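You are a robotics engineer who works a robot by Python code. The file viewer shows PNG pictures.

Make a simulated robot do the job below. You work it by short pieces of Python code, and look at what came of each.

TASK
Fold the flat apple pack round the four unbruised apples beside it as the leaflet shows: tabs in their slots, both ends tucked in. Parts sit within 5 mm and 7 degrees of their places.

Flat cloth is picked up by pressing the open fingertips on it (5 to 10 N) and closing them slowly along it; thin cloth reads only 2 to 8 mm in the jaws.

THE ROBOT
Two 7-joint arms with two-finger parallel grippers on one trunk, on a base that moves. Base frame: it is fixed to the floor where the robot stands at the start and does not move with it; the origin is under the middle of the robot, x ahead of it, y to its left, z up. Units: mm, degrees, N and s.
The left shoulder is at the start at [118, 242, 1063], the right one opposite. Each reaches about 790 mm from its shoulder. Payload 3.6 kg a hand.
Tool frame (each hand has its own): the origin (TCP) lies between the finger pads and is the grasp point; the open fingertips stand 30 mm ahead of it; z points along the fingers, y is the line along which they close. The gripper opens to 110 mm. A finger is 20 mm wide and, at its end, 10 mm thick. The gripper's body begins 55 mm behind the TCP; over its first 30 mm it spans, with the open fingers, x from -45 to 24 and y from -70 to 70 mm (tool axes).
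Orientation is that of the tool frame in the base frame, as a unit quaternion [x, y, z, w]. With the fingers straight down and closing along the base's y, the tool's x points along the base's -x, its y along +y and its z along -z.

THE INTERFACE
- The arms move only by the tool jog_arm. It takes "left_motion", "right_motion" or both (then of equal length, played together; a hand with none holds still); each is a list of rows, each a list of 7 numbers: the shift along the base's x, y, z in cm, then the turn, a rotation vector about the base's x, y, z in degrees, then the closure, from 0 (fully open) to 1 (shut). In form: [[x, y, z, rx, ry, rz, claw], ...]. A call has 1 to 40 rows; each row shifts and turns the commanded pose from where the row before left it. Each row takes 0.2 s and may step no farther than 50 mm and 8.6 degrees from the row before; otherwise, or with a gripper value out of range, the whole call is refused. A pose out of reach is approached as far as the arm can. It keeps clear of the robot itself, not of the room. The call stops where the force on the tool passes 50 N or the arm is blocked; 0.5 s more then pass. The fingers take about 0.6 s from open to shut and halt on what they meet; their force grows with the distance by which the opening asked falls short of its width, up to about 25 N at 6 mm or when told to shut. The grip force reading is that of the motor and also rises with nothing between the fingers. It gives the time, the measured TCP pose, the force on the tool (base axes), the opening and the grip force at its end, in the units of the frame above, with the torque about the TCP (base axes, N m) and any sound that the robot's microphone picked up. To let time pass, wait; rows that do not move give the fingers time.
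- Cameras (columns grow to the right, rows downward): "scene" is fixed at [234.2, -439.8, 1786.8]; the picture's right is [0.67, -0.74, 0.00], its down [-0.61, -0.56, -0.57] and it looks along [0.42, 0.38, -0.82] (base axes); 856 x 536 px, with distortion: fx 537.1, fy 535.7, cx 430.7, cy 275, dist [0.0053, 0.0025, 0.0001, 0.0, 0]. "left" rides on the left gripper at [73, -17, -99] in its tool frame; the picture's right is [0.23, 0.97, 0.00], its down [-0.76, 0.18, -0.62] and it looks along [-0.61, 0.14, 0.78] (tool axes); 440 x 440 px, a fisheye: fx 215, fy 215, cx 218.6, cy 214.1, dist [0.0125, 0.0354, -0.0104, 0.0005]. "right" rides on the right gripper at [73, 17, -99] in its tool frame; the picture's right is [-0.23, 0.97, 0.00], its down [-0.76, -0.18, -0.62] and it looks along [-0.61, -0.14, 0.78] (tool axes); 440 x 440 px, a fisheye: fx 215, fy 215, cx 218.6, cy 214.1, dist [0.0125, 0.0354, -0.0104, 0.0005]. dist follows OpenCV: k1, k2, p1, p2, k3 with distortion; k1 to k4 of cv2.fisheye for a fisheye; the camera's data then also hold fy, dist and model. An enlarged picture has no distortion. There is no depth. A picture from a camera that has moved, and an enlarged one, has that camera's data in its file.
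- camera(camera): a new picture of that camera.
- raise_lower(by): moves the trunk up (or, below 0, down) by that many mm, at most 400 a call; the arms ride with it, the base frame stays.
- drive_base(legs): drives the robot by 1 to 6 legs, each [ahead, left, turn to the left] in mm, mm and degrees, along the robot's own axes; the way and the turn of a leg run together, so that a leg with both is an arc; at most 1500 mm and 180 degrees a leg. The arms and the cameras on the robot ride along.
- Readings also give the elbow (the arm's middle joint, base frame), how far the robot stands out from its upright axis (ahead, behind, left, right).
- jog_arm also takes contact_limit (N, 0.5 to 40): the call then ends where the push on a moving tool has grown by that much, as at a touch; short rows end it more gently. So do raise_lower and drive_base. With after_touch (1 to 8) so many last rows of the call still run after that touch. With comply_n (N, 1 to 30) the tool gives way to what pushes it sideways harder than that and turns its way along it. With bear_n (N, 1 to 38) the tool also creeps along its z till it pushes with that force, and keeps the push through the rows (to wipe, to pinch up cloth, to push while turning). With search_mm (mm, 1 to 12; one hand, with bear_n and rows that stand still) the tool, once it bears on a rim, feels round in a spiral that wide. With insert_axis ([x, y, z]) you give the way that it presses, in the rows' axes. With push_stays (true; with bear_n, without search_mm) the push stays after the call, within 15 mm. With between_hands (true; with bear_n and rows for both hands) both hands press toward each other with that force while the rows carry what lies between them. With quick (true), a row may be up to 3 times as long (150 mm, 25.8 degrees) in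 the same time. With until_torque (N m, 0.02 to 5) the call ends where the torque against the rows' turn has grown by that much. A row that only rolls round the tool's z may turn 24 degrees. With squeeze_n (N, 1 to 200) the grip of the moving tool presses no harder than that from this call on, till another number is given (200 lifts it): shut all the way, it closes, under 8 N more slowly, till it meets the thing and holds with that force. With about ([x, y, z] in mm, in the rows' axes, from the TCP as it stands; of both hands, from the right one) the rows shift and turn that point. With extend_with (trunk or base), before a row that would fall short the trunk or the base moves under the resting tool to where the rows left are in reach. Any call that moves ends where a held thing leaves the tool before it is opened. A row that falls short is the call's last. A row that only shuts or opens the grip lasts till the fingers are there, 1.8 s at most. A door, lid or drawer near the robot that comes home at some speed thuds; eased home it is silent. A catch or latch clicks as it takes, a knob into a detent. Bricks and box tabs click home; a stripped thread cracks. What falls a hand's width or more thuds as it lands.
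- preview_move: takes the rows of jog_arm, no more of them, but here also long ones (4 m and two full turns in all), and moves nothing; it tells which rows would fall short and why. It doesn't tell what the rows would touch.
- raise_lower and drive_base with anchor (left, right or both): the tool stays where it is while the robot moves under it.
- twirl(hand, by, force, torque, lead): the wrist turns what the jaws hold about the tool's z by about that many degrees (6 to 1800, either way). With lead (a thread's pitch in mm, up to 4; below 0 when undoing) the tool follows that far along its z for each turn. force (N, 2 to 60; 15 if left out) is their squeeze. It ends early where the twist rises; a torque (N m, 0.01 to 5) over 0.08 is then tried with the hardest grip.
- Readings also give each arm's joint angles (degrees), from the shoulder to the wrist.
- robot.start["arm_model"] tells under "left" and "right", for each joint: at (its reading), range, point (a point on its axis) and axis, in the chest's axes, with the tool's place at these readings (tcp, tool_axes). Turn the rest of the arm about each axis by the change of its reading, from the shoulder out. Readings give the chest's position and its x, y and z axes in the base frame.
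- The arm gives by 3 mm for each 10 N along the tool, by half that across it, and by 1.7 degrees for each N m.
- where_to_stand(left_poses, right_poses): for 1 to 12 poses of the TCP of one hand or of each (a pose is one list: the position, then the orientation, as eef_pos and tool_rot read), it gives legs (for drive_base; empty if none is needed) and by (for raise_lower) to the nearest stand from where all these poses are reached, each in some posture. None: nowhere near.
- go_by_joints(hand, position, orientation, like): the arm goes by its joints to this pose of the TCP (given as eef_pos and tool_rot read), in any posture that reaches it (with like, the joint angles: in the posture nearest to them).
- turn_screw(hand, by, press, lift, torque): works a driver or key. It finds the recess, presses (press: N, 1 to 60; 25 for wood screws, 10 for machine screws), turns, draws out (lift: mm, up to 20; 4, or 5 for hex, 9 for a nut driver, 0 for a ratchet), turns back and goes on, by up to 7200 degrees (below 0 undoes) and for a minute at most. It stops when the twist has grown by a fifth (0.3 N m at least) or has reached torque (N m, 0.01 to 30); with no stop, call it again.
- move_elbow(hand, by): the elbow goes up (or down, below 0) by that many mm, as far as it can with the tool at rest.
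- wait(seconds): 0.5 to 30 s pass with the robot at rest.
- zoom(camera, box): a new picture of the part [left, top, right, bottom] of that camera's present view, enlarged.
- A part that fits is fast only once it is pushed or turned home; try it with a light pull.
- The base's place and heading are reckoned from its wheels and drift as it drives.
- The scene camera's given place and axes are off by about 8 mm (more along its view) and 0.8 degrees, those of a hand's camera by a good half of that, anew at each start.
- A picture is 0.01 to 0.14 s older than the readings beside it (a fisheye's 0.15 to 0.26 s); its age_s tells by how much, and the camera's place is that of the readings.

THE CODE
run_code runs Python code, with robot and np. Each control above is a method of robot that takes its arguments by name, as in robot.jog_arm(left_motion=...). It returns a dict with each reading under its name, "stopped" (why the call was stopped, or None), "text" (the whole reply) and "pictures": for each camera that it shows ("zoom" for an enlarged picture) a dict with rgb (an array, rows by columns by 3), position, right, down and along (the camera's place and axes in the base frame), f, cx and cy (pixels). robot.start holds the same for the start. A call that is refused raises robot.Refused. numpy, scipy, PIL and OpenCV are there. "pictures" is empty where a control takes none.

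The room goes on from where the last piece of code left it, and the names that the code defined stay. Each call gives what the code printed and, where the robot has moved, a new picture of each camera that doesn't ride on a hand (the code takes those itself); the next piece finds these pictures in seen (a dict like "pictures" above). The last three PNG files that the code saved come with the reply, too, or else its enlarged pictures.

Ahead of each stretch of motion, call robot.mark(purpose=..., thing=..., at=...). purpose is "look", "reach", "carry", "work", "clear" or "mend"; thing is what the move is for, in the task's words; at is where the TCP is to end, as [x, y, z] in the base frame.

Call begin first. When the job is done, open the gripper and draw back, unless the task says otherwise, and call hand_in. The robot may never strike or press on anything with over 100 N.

Request:
begin()

```text
The code runs in /workdir/runs/start0.
time_s: 0.0
left_eef_pos: [401.4, 89.9, 1071.1]
left_tool_rot: [0.0, 1.0, 0.0, 0.0]
left_ft_force: [-0.6, -0.4, 0.1]
left_wrist_torque: [0.01, -0.01, 0.01]
left_opening: 110.3
left_gripper_force: 0.1
left_joint angles: [146.4, 29.8, -96.2, 113.4, 163.0, -109.2, 116.7]
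left_elbow: [335.0, 368.7, 1245.2]
right_eef_pos: [372.7, -174.1, 1094.5]
right_tool_rot: [0.0, 1.0, 0.0, -0.001]
right_ft_force: [0.6, 0.0, 0.0]
right_wrist_torque: [0.02, 0.01, 0.0]
right_opening: 109.8
right_gripper_force: 0.1
right_joint angles: [137.3, 45.3, -78.8, 121.4, -101.3, 132.9, -145.3]
right_elbow: [320.7, -444.3, 1195.9]
trunk travel left (down, up): [-182.0, 581.0]
robot x, y, heading: [1.0, 1.5, -0.1]
stands out: [460.0, 270.0, 433.0, 510.0]
chest position: [99.0, 0.0, 1067.7]
chest axes: [[0.9618, 0.0, -0.2737], [0.0, 1.0, 0.0], [0.2737, 0.0, 0.9618]]
at 0 s; pictures: scene
```

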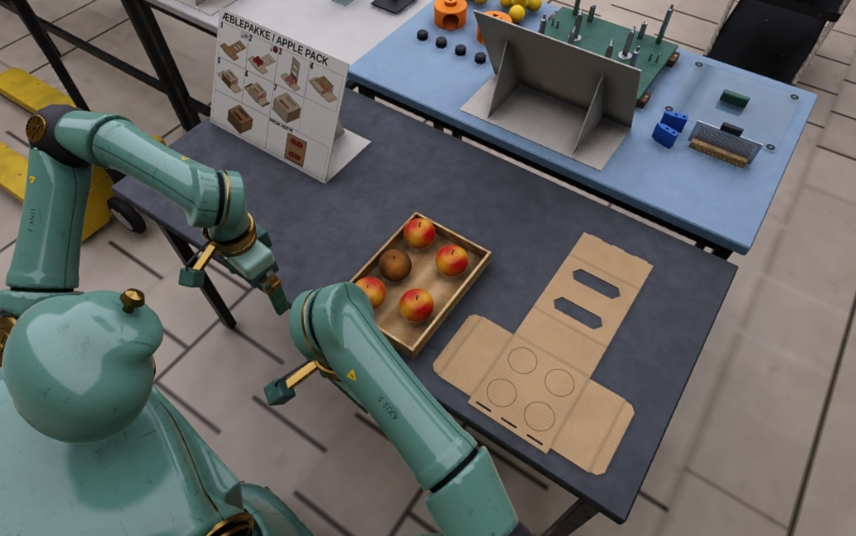

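```python
from PIL import Image
print(robot.start.keys())
r=robot.zoom(camera="scene", box=[200,0,370,190])
print(r['text'])
p=r['pictures']['zoom']; print({k:v for k,v in p.items() if k!='rgb'}, p['rgb'].shape)
Image.fromarray(p['rgb']).save('leaf.png')
r=robot.zoom(camera="scene", box=[420,220,670,490]); Image.fromarray(r['pictures']['zoom']['rgb']).save('pack.png')
r=robot.zoom(camera="scene", box=[340,200,510,370]); Image.fromarray(r['pictures']['zoom']['rgb']).save('tray.png')
```

```text
dict_keys(['stopped', 'text', 'time_s', 'left_eef_pos', 'left_tool_rot', 'left_ft_force', 'left_wrist_torque', 'left_opening', 'left_gripper_force', 'left_joint angles', 'left_elbow', 'right_eef_pos', 'right_tool_rot', 'right_ft_force', 'right_wrist_torque', 'right_opening', 'right_gripper_force', 'right_joint angles', 'right_elbow', 'trunk travel left (down, up)', 'robot x, y, heading', 'stands out', 'chest position', 'chest axes', 'pictures', 'arm_model'])
2.82 times; it has an f, cx and cy of its own
{'position': array([ 234.2, -439.8, 1786.8]), 'right': array([ 0.6747, -0.7381,  0.    ]), 'down': array([-0.6081, -0.5559, -0.5667]), 'along': array([ 0.4182,  0.3824, -0.8239]), 'f': 1515.3, 'cx': 838.3, 'cy': 776.7, 'age_s': 0.033} (537, 856, 3)
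at 0 s; pictures: leaf.png, pack.png, tray.png
```

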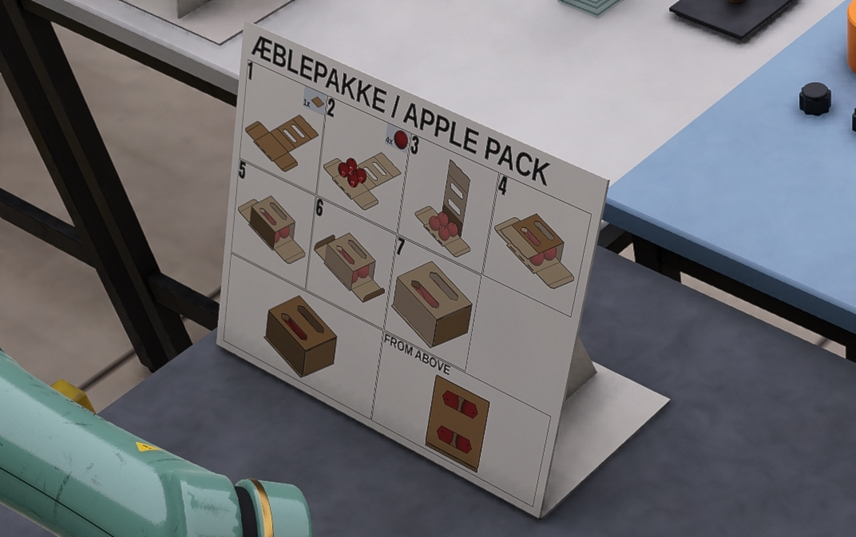

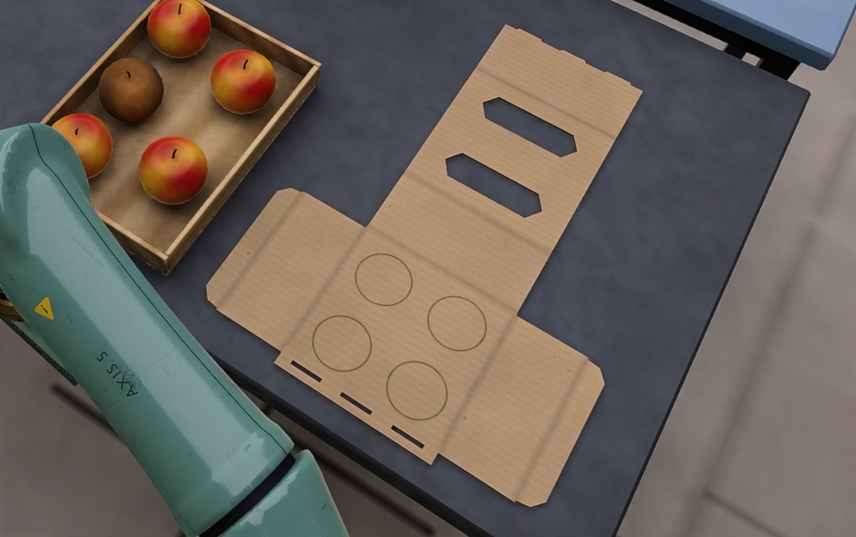

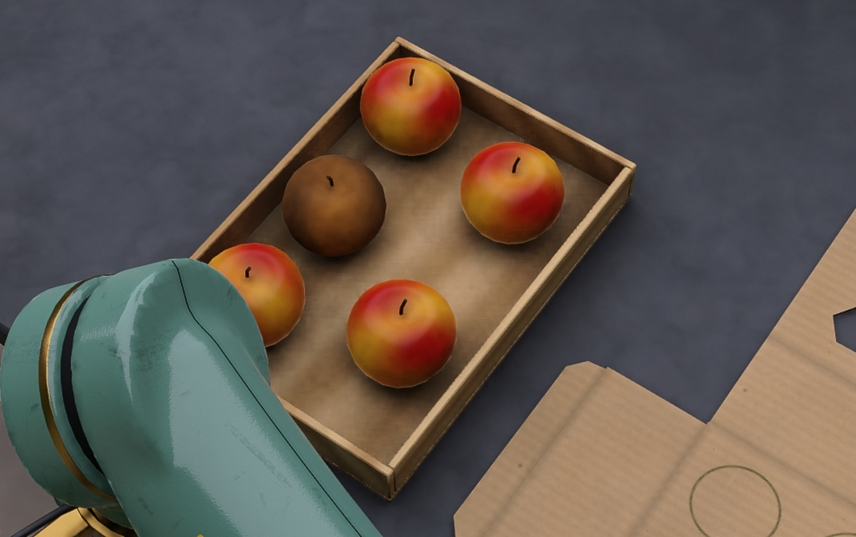

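```python
def Z(cam,box,name):
    r=robot.zoom(camera=cam, box=box); p=r['pictures']['zoom']; Image.fromarray(p['rgb']).save(name); return p
a=Z("scene",[210,25,290,75],'l1.png')
b=Z("scene",[265,45,345,110],'l2.png')
c=Z("scene",[205,60,305,125],'l3.png')
```

```text
at 0 s; pictures: l1.png, l2.png, l3.png
```

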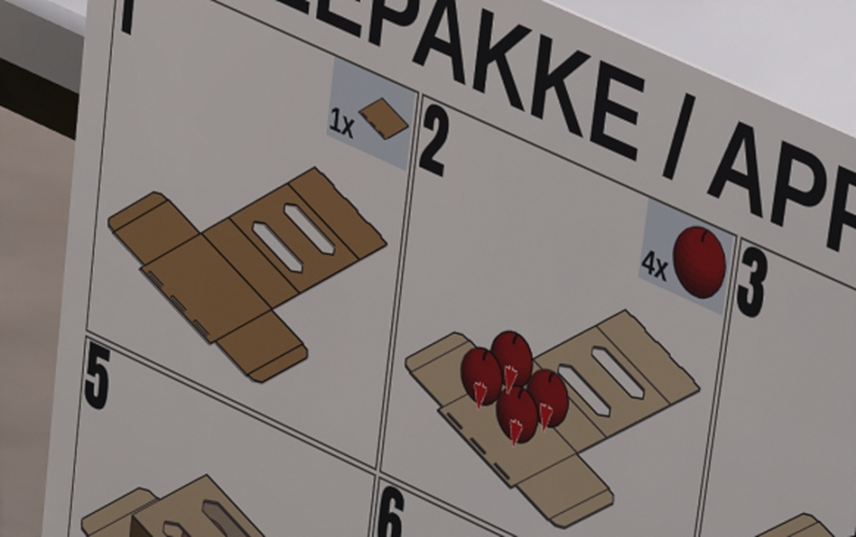

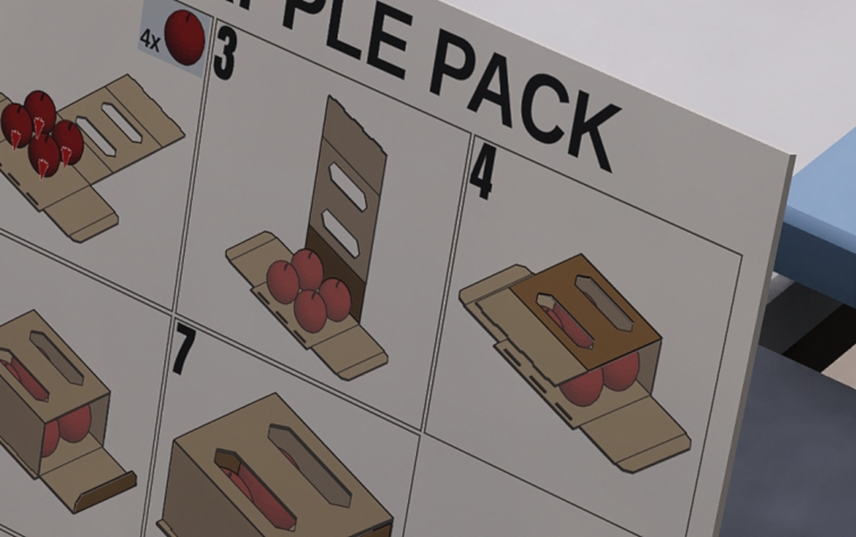

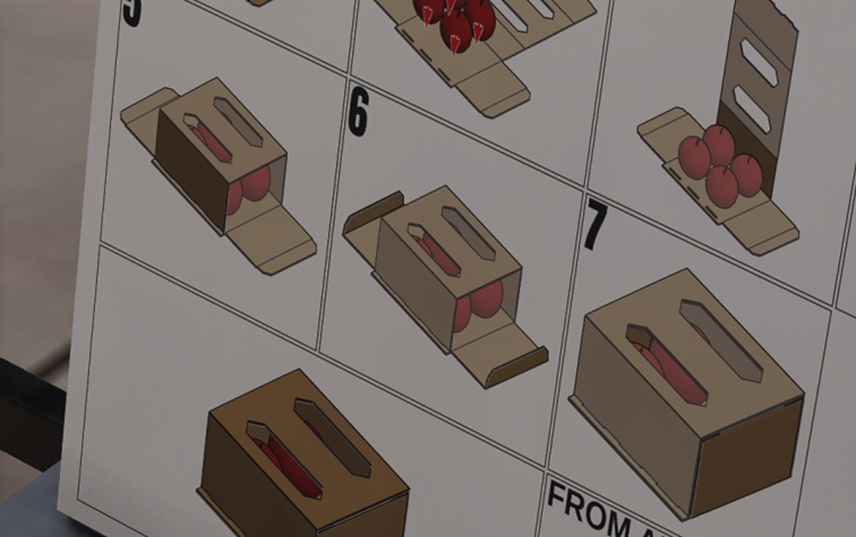

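```python
a=Z("scene",[215,85,320,175],'l1.png')
for c in ['left','right']:
    r=robot.camera(camera=c); p=r['pictures'][c]; Image.fromarray(p['rgb']).resize((880,880)).save(c+'.png'); print({k:v for k,v in p.items() if k!='rgb'})
print(robot.start['arm_model'])
print({k:v for k,v in robot.start['pictures']['scene'].items() if k!='rgb'})
```

```text
{'position': array([ 327.8,   71.6, 1172.5]), 'right': array([-2.295e-01,  9.733e-01,  6.000e-04]), 'down': array([0.7614, 0.1791, 0.6231]), 'along': array([ 0.6063,  0.1435, -0.7822]), 'f': 215.0, 'cx': 218.6, 'cy': 214.1, 'fy': 215.0, 'dist': array([ 0.0125,  0.0354, -0.0104,  0.0005]), 'model': 'fisheye', 'age_s': 0.22}
{'position': array([ 299.6, -157.4, 1193.6]), 'right': array([ 0.2275,  0.9738, -0.0024]), 'down': array([ 0.7624, -0.1765,  0.6226]), 'along': array([ 0.6058, -0.1434, -0.7825]), 'f': 215.0, 'cx': 218.6, 'cy': 214.1, 'fy': 215.0, 'dist': array([ 0.0125,  0.0354, -0.0104,  0.0005]), 'model': 'fisheye', 'age_s': 0.191}
{'left': {'at': [146.45, 29.81, -96.22, 113.39, 162.96, -109.15, 116.67], 'range': [[-66.0, 170.0], [-23.0, 147.0], [-147.0, 147.0], [2.0, 144.0], [-164.0, 164.0], [-164.0, 164.0], [-172.0, 172.0]], 'point': [[19.3, 173.7, 0.1], [19.3, 241.8, 0.1], [64.1, 288.3, 67.8], [179.4, 371.7, 236.1], [209.6, 283.9, 262.8], [237.6, 90.2, 269.9], [252.6, 90.2, 217.0]], 'axis': [[0.0, -1.0, 0.0], [-0.8337, 0.0, 0.5522], [-0.4792, -0.4971, -0.7234], [0.7991, 0.094, -0.5939], [-0.1431, 0.9891, -0.036], [-0.8813, 0.388, 0.2698], [-0.2732, -0.0003, 0.962]], 'slides': [False, False, False, False, False, False, False], 'tcp': [289.5, 90.2, 87.1], 'tool_axes': [[-0.962, -0.0007, -0.2732], [-0.0007, 1.0, 0.0001], [0.2732, 0.0003, -0.962]]}, 'right': {'at': [137.31, 45.28, -78.81, 121.45, -101.28, 132.86, -145.3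], 'range': [[-66.0, 170.0], [-23.0, 147.0], [-147.0, 147.0], [2.0, 144.0], [-164.0, 164.0], [-164.0, 164.0], [-172.0, 172.0]], 'point': [[19.3, -173.6, 0.1], [19.3, -241.7, 0.1], [63.9, -308.2, 48.6], [177.6, -443.2, 180.4], [197.5, -361.9, 228.8], [203.9, -174.0, 283.6], [218.9, -174.0, 230.7]], 'axis': [[0.0, -1.0, 0.0], [0.7355, 0.0, -0.6776], [0.4768, -0.7105, 0.5176], [-0.8149, -0.1365, 0.5633], [0.0324, 0.9596, 0.2795], [-0.3371, 0.712, -0.616], [0.2737, 0.0, -0.9618]], 'slides': [False, False, False, False, False, False, False], 'tcp': [255.9, -174.0, 100.8], 'tool_axes': [[-0.9618, 0.0, -0.2737], [0.0, 1.0, 0.0], [0.2737, 0.0, -0.9618]]}}
{'position': array([ 234.2, -439.8, 1786.8]), 'right': array([ 0.6747, -0.7381,  0.    ]), 'down': array([-0.6081, -0.5559, -0.5667]), 'along': array([ 0.4182,  0.3824, -0.8239]), 'f': 537.1, 'cx': 430.7, 'cy': 275.0, 'fy': 535.7, 'dist': array([0.0053, 0.0025, 0.0001, 0.    , 0.    ]), 'model': 'radial', 'age_s': 0.033}
at 0 s; pictures: l1.png, left.png, right.png
```

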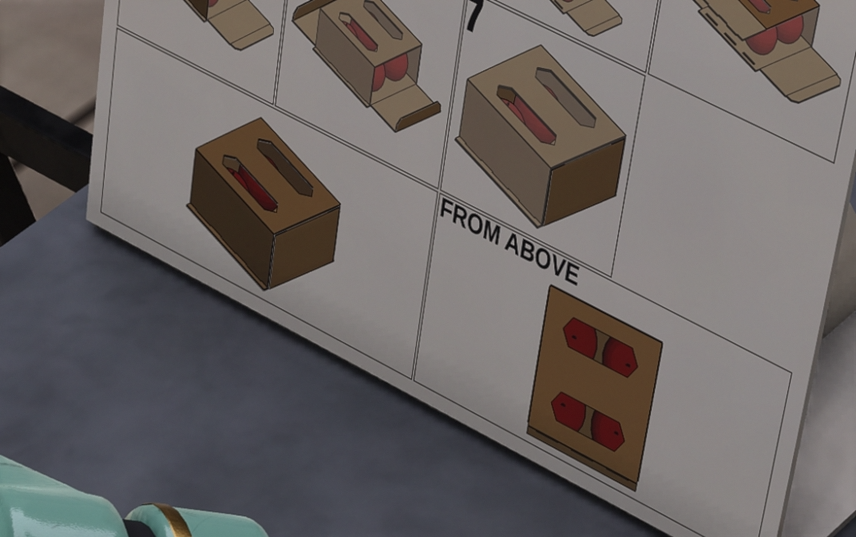

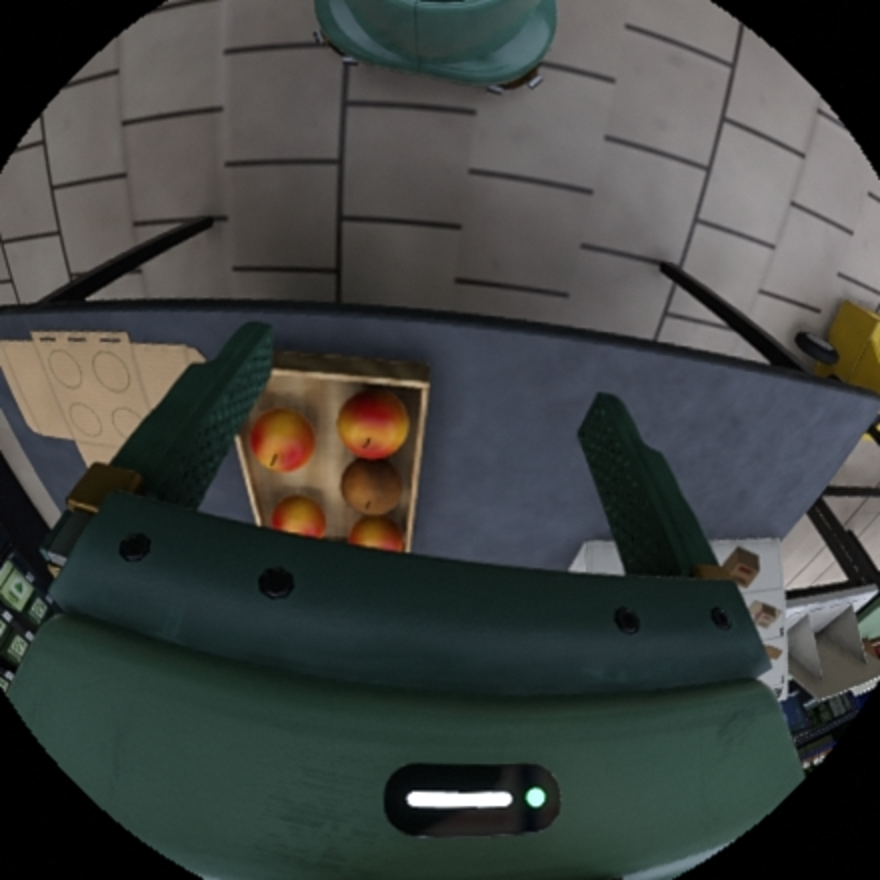

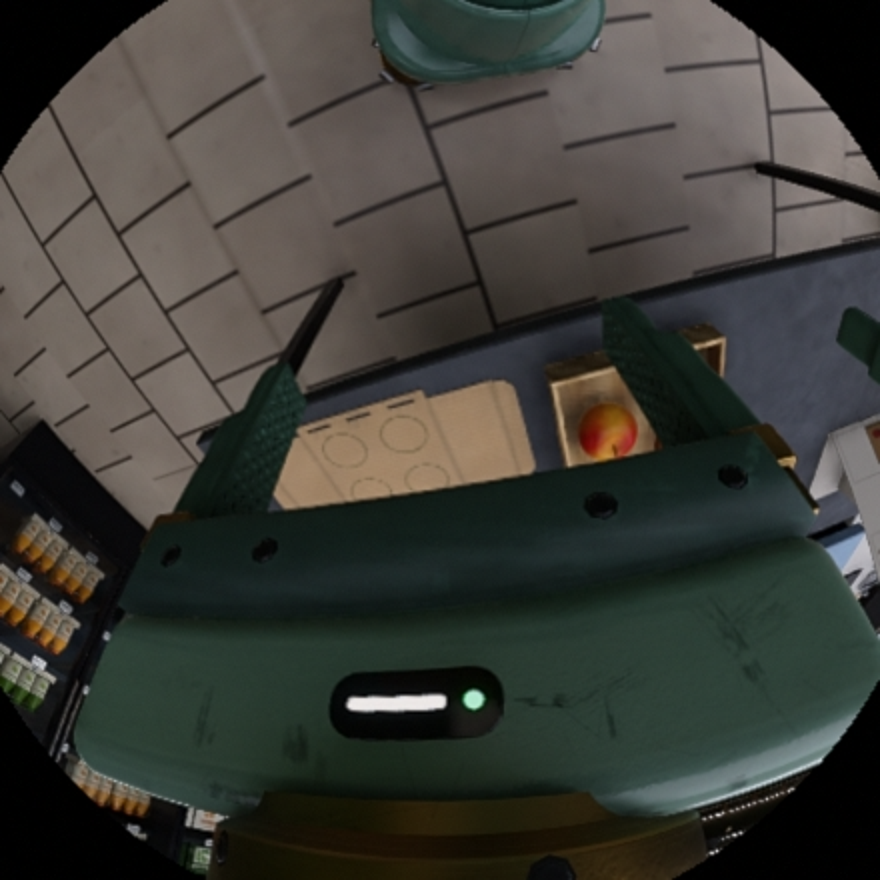

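```python
import cv2
from scipy.spatial.transform import Rotation as Rot
from scipy.optimize import least_squares
def ray(p,u,v):
    fy=p.get('fy',p['f']); x=(u-p['cx'])/p['f']; y=(v-p['cy'])/fy
    m=p.get('model')
    if m=='fisheye':
        td=np.hypot(x,y); k=p['dist']; t=td
        for _ in range(20):
            t=t-(t*(1+k[0]*t**2+k[1]*t**4+k[2]*t**6+k[3]*t**8)-td)/(1+3*k[0]*t**2+5*k[1]*t**4+7*k[2]*t**6+9*k[3]*t**8)
        d=np.array([x/td*np.sin(t),y/td*np.sin(t),np.cos(t)])
    else:
        if m=='radial':
            x,y=cv2.undistortPoints(np.array([[[x,y]]],float),np.eye(3),np.array(p['dist'],float))[0,0]
        d=np.array([x,y,1.])
    d=d[0]*np.array(p['right'])+d[1]*np.array(p['down'])+d[2]*np.array(p['along'])
    return np.array(p['position'],float), d/np.linalg.norm(d)
def proj(p,P):
    P=np.asarray(P,float); Q=P-np.array(p['position'])
    X=Q@np.array(p['right']);Y=Q@np.array(p['down']);Zz=Q@np.array(p['along'])
    m=p.get('model'); fy=p.get('fy',p['f'])
    if m=='fisheye':
        r=np.hypot(X,Y)+1e-9; t=np.arctan2(r,Zz);k=p['dist']
        td=t*(1+k[0]*t**2+k[1]*t**4+k[2]*t**6+k[3]*t**8); x=X/r*td;y=Y/r*td
    else:
        x=X/Zz;y=Y/Zz
        if m=='radial':
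            k=p['dist'];r2=x*x+y*y;s=1+k[0]*r2+k[1]*r2**2+k[4]*r2**3
            x,y=x*s+2*k[2]*x*y+k[3]*(r2+2*x*x),y*s+k[2]*(r2+2*y*y)+2*k[3]*x*y
    return np.stack([x*p['f']+p['cx'],y*fy+p['cy']],-1)
def onz(p,u,v,z):
    o,d=ray(p,u,v); return o+d*(z-o[2])/d[2]
def tri(obs):
    A=np.zeros((3,3));b=np.zeros(3);R=[]
    for p,u,v in obs:
        o,d=ray(p,u,v);M=np.eye(3)-np.outer(d,d);A+=M;b+=M@o;R.append((o,M))
    P=np.linalg.solve(A,b); return P,[round(float(np.linalg.norm(M@(P-o))),1) for o,M in R]
def topview(p,z,x0,x1,y0,y1,s=2.0,grid=50):
    # up = +x, right = -y
    xs=np.arange(x1,x0,-1/s); ys=np.arange(y1,y0,-1/s)
    X,Y=np.meshgrid(xs,ys,indexing='ij'); uv=proj(p,np.stack([X,Y,np.full_like(X,z)],-1)).astype(np.float32)
    im=cv2.remap(np.ascontiguousarray(p['rgb']),uv[...,0],uv[...,1],cv2.INTER_CUBIC)
    if grid:
        for x in range(int(np.ceil(x0/grid))*grid,int(x1),grid):
            r=int((x1-x)*s); cv2.line(im,(0,r),(12,r),(255,255,0),1); cv2.putText(im,str(x),(14,r+4),0,0.4,(255,255,0),1)
            for y in range(int(np.ceil(y0/grid))*grid,int(y1),grid):
                cv2.drawMarker(im,(int((y1-y)*s),r),(0,255,255),cv2.MARKER_CROSS,5,1)
        for y in range(int(np.ceil(y0/grid))*grid,int(y1),grid):
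            c=int((y1-y)*s); cv2.putText(im,str(y),(c-15,12),0,0.4,(255,255,0),1)
    return im
def save(im,n): Image.fromarray(im).save(n)
np.set_printoptions(precision=1,suppress=True)
S0=Z("scene",[425,300,645,480],'s0.png')
L0=Z("left",[0,140,120,240],'l0.png')
R0=Z("right",[125,170,285,270],'r0.png')
for p in (S0,L0,R0): print({k:v for k,v in p.items() if k!='rgb'},p['rgb'].shape)
```

```text
{'position': array([ 234.2, -439.8, 1786.8]), 'right': array([ 0.7, -0.7,  0. ]), 'down': array([-0.6, -0.6, -0.6]), 'along': array([ 0.4,  0.4, -0.8]), 'f': 1598.5, 'cx': 117.8, 'cy': -74.7, 'age_s': 0.033} (537, 856, 3)
{'position': array([ 327.8,   71.6, 1172.5]), 'right': array([-0.2,  1. ,  0. ]), 'down': array([0.8, 0.2, 0.6]), 'along': array([ 0.6,  0.1, -0.8]), 'f': 404.8, 'cx': 639.7, 'cy': 292.1, 'age_s': 0.22} (440, 440, 3)
{'position': array([ 299.6, -157.4, 1193.6]), 'right': array([ 0.2,  1. , -0. ]), 'down': array([ 0.8, -0.2,  0.6]), 'along': array([ 0.6, -0.1, -0.8]), 'f': 550.3, 'cx': 260.5, 'cy': 202.8, 'age_s': 0.191} (440, 440, 3)
at 0 s; pictures: s0.png, l0.png, r0.png
```

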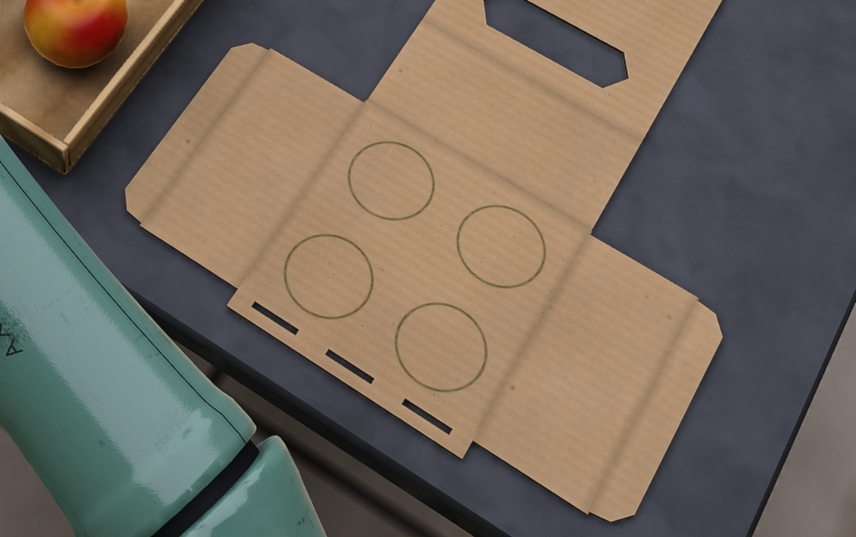

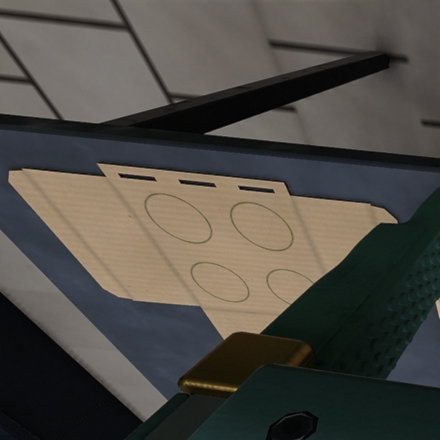

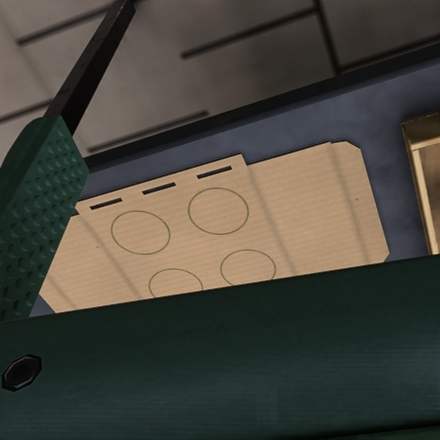

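```python
pts={'slotL':[(275,318),(257,189),(214.5,173)],'slotM':[(350,366.5),(197.5,183),(159,188.5)],'slotR':[(427,417),(137.5,177),(106,205)],
'cNL':[(328.5,276.5),(262,226),(218.5,211)],'cNR':[(441,347),(178.5,218),(140.5,232.5)]}
for k,(s,l,r) in pts.items():
    print(k,tri([(S0,*s),(L0,*l),(R0,*r)]),tri([(L0,*l),(R0,*r)]),tri([(S0,*s),(R0,*r)]),tri([(S0,*s),(L0,*l)]))
```

```text
slotL (array([ 579.2, -262.6,  788.1]), [3.3, 4.7, 7.6]) (array([ 582. , -266.9,  781.7]), [5.9, 5.9]) (array([ 578.2, -262.8,  784.8]), [5.3, 5.3]) (array([ 581.2, -260.6,  792.1]), [0.8, 0.8])
slotM (array([ 585.9, -318.1,  787.7]), [3.9, 4.8, 8.4]) (array([ 588.5, -323.4,  781. ]), [6.3, 6.3]) (array([ 584.9, -318.6,  784.1]), [6.1, 6.1]) (array([ 588.3, -316.1,  791.7]), [0.5, 0.5])
slotR (array([ 592.7, -373.6,  787.7]), [4.0, 4.5, 8.3]) (array([ 596.8, -381.3,  779.1]), [6.0, 6.0]) (array([ 591. , -373.9,  786.2]), [6.1, 6.1]) (array([ 595.3, -371.2,  791.1]), [0.4, 0.4])
cNL (array([ 624.1, -271.1,  788.3]), [4.1, 4.8, 8.5]) (array([ 627.3, -275.9,  781.6]), [6.4, 6.4]) (array([ 624.2, -271.4,  783.2]), [6.1, 6.1]) (array([ 625.9, -268.9,  793.1]), [0.4, 0.4])
cNR (array([ 634.3, -354.1,  787.9]), [5.0, 4.6, 9.3]) (array([ 638.5, -361.4,  779.5]), [6.6, 6.6]) (array([ 633.7, -354.6,  784.4]), [7.1, 7.1]) (array([ 636.7, -351.5,  792.4]), [0.2, 0.2])
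at 0 s; pictures: none, as the robot has not moved
```

```python
S1=Z("scene",[420,220,670,490],'s1.png')
S2=Z("scene",[340,200,510,370],'s2.png')
save(topview(S1,788,520,1100,-580,-40,1.7),'top.png')
save(topview(S2,825,520,900,-150,200,2),'top2.png')
S3=Z("scene",[565,222,665,285],'s3.png')
```

```text
at 0 s; pictures: top.png, top2.png, s3.png
```

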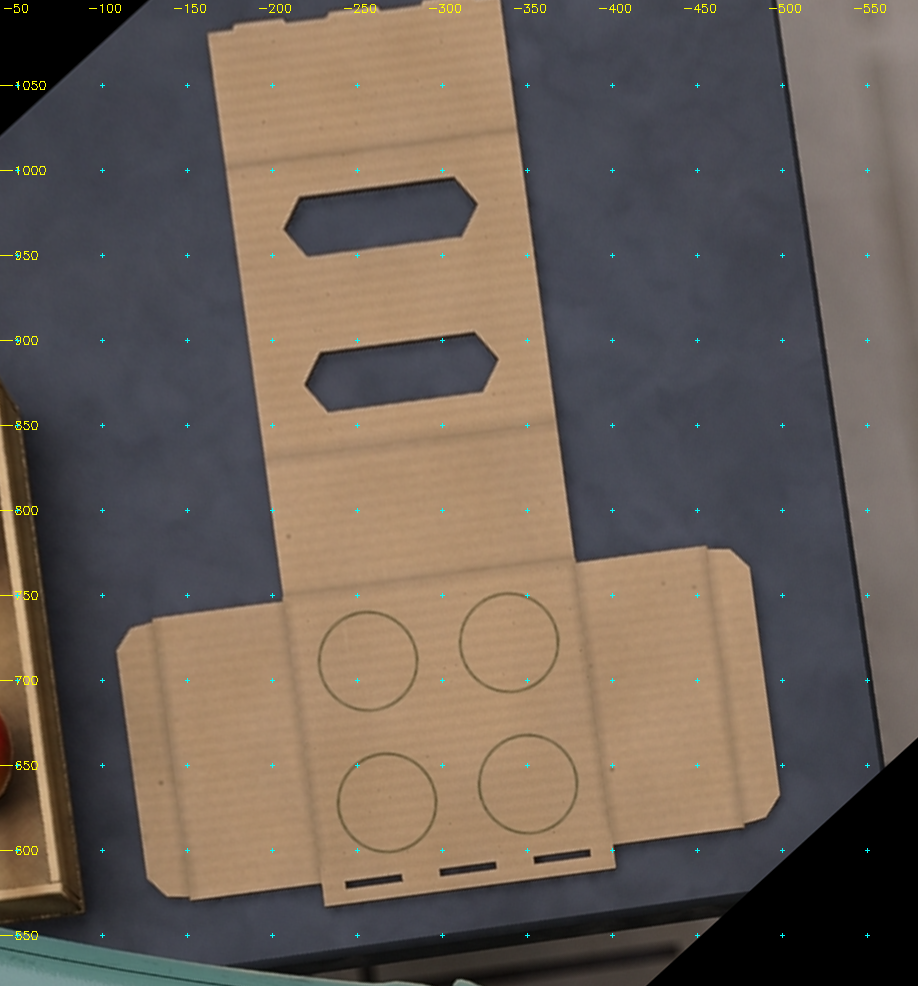

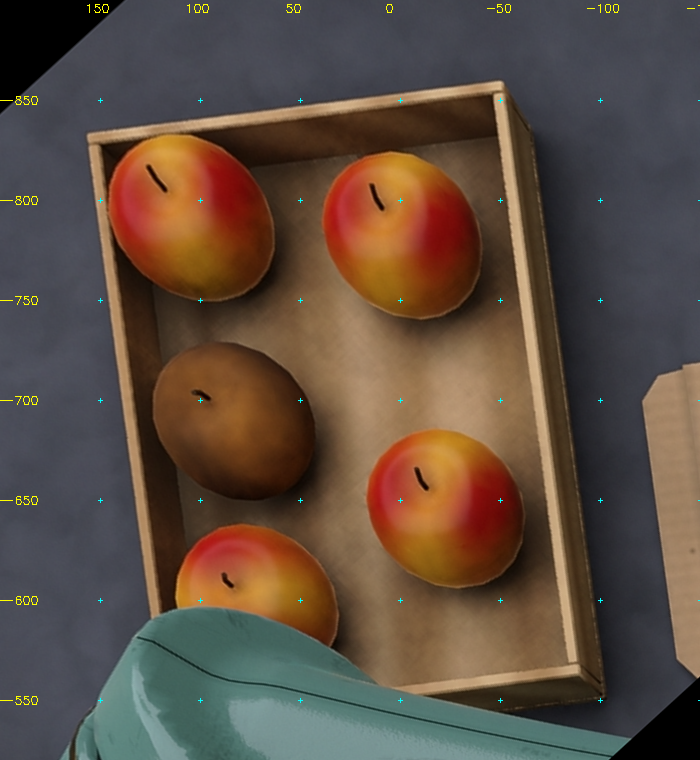

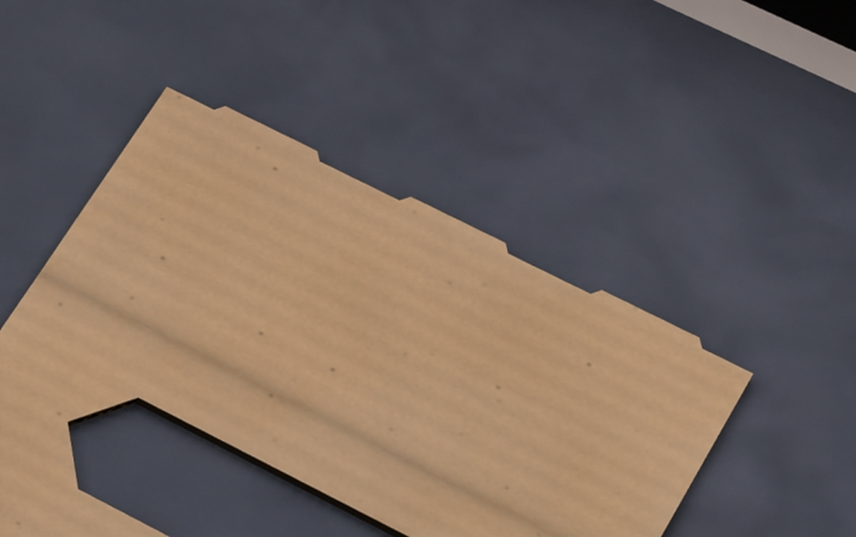

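```python
Lf=robot.camera(camera='left')['pictures']['left']; Rf=robot.camera(camera='right')['pictures']['right']
a=Z('left',[140,0,300,90],'a.png'); b=Z('right',[165,0,325,90],'b.png')
for z in (100,200,300,500): print(z,onz(Lf,215,38,z),onz(Rf,243,39,z))
# pack frame
def mkframe(o,deg):
    t=np.radians(deg); return np.array(o,float),np.array([[np.cos(t),-np.sin(t),0],[np.sin(t),np.cos(t),0],[0,0,1]])
PO,PR=mkframe([759,-292.5,788],7.35)
def W(u,v,w=0): return PO+PR@np.array([u,v,w],float)
def toP(P): return PR.T@(np.asarray(P,float)-PO)
def packview(p,w,u0,u1,v0,v1,s=2.0,grid=20):
    us=np.arange(u1,u0,-1/s); vs=np.arange(v1,v0,-1/s)
    U,V=np.meshgrid(us,vs,indexing='ij'); P=PO+np.stack([U,V,np.full_like(U,w)],-1)@PR.T
    uv=proj(p,P).astype(np.float32)
    im=cv2.remap(np.ascontiguousarray(p['rgb']),uv[...,0],uv[...,1],cv2.INTER_CUBIC)
    if grid:
        for x in range(int(np.ceil(u0/grid))*grid,int(u1),grid):
            r=int(round((u1-x)*s)); cv2.putText(im,str(x),(2,r+4),0,0.35,(255,255,0),1)
            for y in range(int(np.ceil(v0/grid))*grid,int(v1),grid):
                cv2.drawMarker(im,(int(round((v1-y)*s)),r),(0,255,255),cv2.MARKER_CROSS,3,1)
        for y in range(int(np.ceil(v0/grid))*grid,int(v1),grid):
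            c=int((v1-y)*s); cv2.putText(im,str(y),(c-12,10),0,0.33,(255,255,0),1)
    return im
save(packview(S1,0,-230,360,-260,240,2),'c.png')
```

```text
100 [194.4  24.5 100. ] [185.9 -20.2 100. ]
200 [206.9  28.9 200. ] [196.3 -32.8 200. ]
300 [219.3  33.3 300. ] [206.7 -45.3 300. ]
500 [244.2  42.1 500. ] [227.5 -70.4 500. ]
at 0 s; pictures: a.png, b.png, c.png
```

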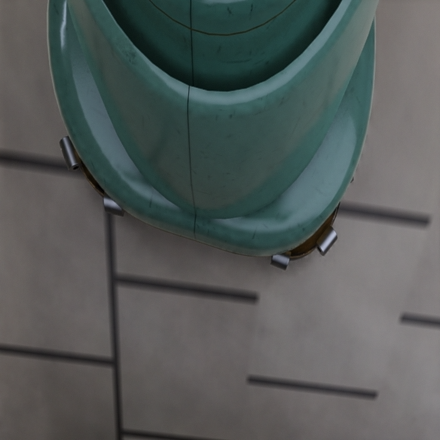

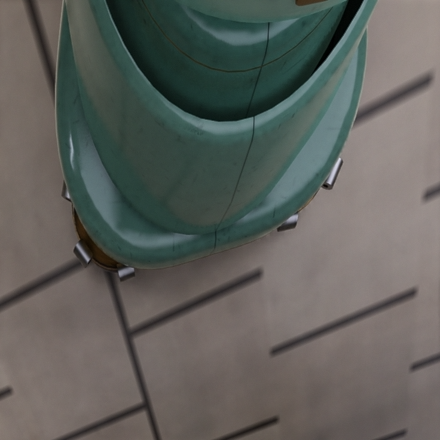

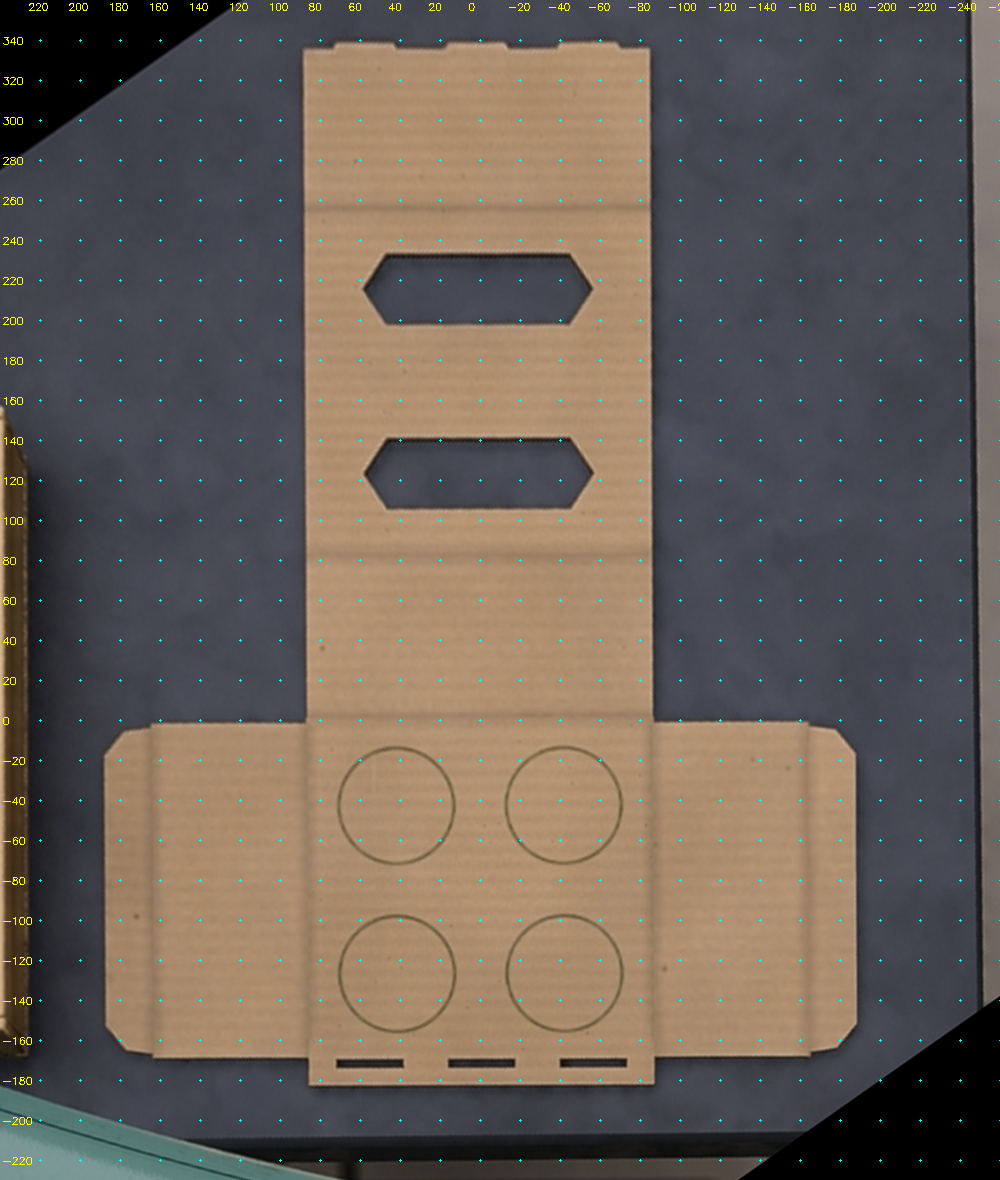

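```python
AM=robot.start['arm_model']
def fk(hand,q,full=False):
    m=AM[hand]; R=np.eye(3); t=np.zeros(3); pts=[]; axs=[]
    for i in range(7):
        a=np.array(m['axis'][i]);a=a/np.linalg.norm(a);p=np.array(m['point'][i])
        pts.append(R@p+t); axs.append(R@a)
        th=np.radians(q[i]-m['at'][i]);K=np.array([[0,-a[2],a[1]],[a[2],0,-a[0]],[-a[1],a[0],0]])
        Ri=np.eye(3)+np.sin(th)*K+(1-np.cos(th))*K@K
        t=R@(p-Ri@p)+t; R=R@Ri
    P=R@np.array(m['tcp'])+t; T=R@np.array(m['tool_axes']).T
    return (P,T,pts,axs) if full else (P,T)
for h in ('left','right'):
    m=AM[h];P=np.array(m['point']);A=np.array(m['axis'])
    print(h,[round(float(np.linalg.norm(P[i+1]-P[i])),1) for i in range(6)],np.linalg.norm(np.array(m['tcp'])-P[6]),[round(float(np.degrees(np.arccos(A[i]@A[i+1]))),1) for i in range(6)], np.linalg.norm(P[3]-P[1]),np.linalg.norm(P[5]-P[3]))
def Rtool(z,x):
    z=np.array(z,float);z/=np.linalg.norm(z);x=np.array(x,float);x-=z*(x@z);x/=np.linalg.norm(x)
    return PR@np.stack([x,np.cross(z,x),z],1)
def pose7(P,R): return list(map(float,P))+list(map(float,Rot.from_matrix(R).as_quat()))
Lp=[pose7([790,100,840],Rtool([0,0,-1],[-1,1,0])),pose7(W(-126,-42,50),Rtool([0,0,-1],[-1,1,0])),pose7(W(170,0,27),Rtool([0,0,-1],[0,1,0])),pose7(W(-27,0,170),Rtool([1,0,0],[0,1,0])),pose7(W(-85,180,27),Rtool([0,0,-1],[-1,0,0]))]
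Rp=[pose7(W(0,-90,280),Rtool([0,1,0],[0,0,-1])),pose7(W(-150,-90,200),Rtool([0,1,0],[1,0,0])),pose7(W(-171,-90,60),Rtool([0,1,0],[0,0,1])),pose7(W(-85,-180,27),Rtool([0,0,-1],[-1,0,0]))]
print(robot.where_to_stand(left_poses=Lp,right_poses=Rp)['text'])
```

```text
left [68.1, 93.6, 220.4, 96.6, 195.8, 55.0] 135.03932760496107 [90.0, 90.0, 90.0, 90.0, 60.0, 60.0] 313.3720153427871 289.433809358893
right [68.1, 93.6, 220.3, 96.7, 195.8, 55.0] 135.06668723264073 [90.0, 90.0, 90.0, 90.0, 60.0, 60.0] 313.31969296550767 289.5005526765018
legs: [[225.0, -375.0, 0.0]]
by: -100.0
at 0 s; pictures: scene
```

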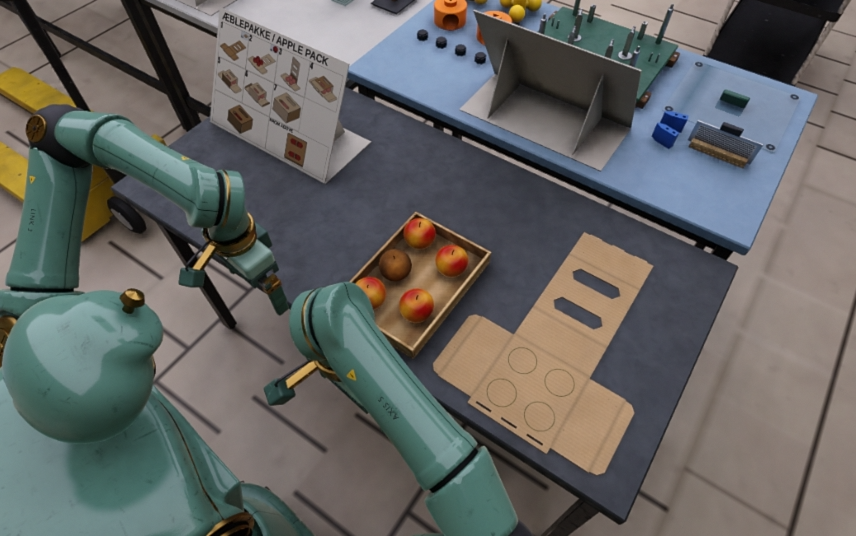

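```python
SF=robot.camera(camera='scene')['pictures']['scene']
def zoomat(cam,P,half,name=None,full=None):
    if full is None: full=robot.camera(camera=cam)['pictures'][cam]
    u,v=proj(full,P); H,Wd=full['rgb'].shape[:2]; hv=half*H/Wd
    u=min(max(u,half),Wd-half); v=min(max(v,hv),H-hv)
    p=robot.zoom(camera=cam,box=[int(round(u-half)),int(round(v-hv)),int(round(u+half)),int(round(v+hv))])['pictures']['zoom']
    if name: save(p['rgb'],name)
    return p
tiles={}
for k,(u,v) in {'base':(-130,0),'b2':(-30,0),'lf':(-85,140),'rf':(-85,-140),'back':(100,0),'top':(200,0),'front':(300,0)}.items():
    tiles[k]=zoomat('scene',W(u,v),85,full=SF)
zoomat('scene',W(-171,0),45,'a.png',SF)
FL=Z('left',[60,145,180,265],'b.png'); FL2=Z('left',[265,180,385,300],'c.png')
FR=robot.zoom(camera='right',box=[70,160,190,280])['pictures']['zoom']; FR2=robot.zoom(camera='right',box=[275,130,395,250])['pictures']['zoom']
def drawfing(p,hand,st,scale=2):
    im=cv2.resize(p['rgb'],None,fx=scale,fy=scale,interpolation=cv2.INTER_CUBIC); im=np.clip((im/255.)**0.6*255,0,255).astype(np.uint8)
    P=np.array(st[hand+'_eef_pos']);R=Rot.from_quat(st[hand+'_tool_rot']).as_matrix();o=st[hand+'_opening']/2
    for s in (1,-1):
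        c=lambda x,y,z: tuple(int(round(t)) for t in (proj(p,P+R@np.array([x,s*(o+y),z]))+.5)*scale-.5)
        for a,b in [((10,0,30),(-10,0,30)),((10,10,30),(-10,10,30)),((10,0,30),(10,10,30)),((-10,0,30),(-10,10,30)),((10,0,30),(10,0,-30)),((-10,0,30),(-10,0,-30)),((10,10,30),(10,10,-30))]:
            cv2.line(im,c(*a),c(*b),(255,0,0),1)
    return im
save(np.hstack([drawfing(FL,'left',robot.start),drawfing(FL2,'left',robot.start)]),'b.png')
save(np.hstack([drawfing(FR,'right',robot.start),drawfing(FR2,'right',robot.start)]),'c.png')
```

```text
at 0 s; pictures: a.png, b.png, c.png
```

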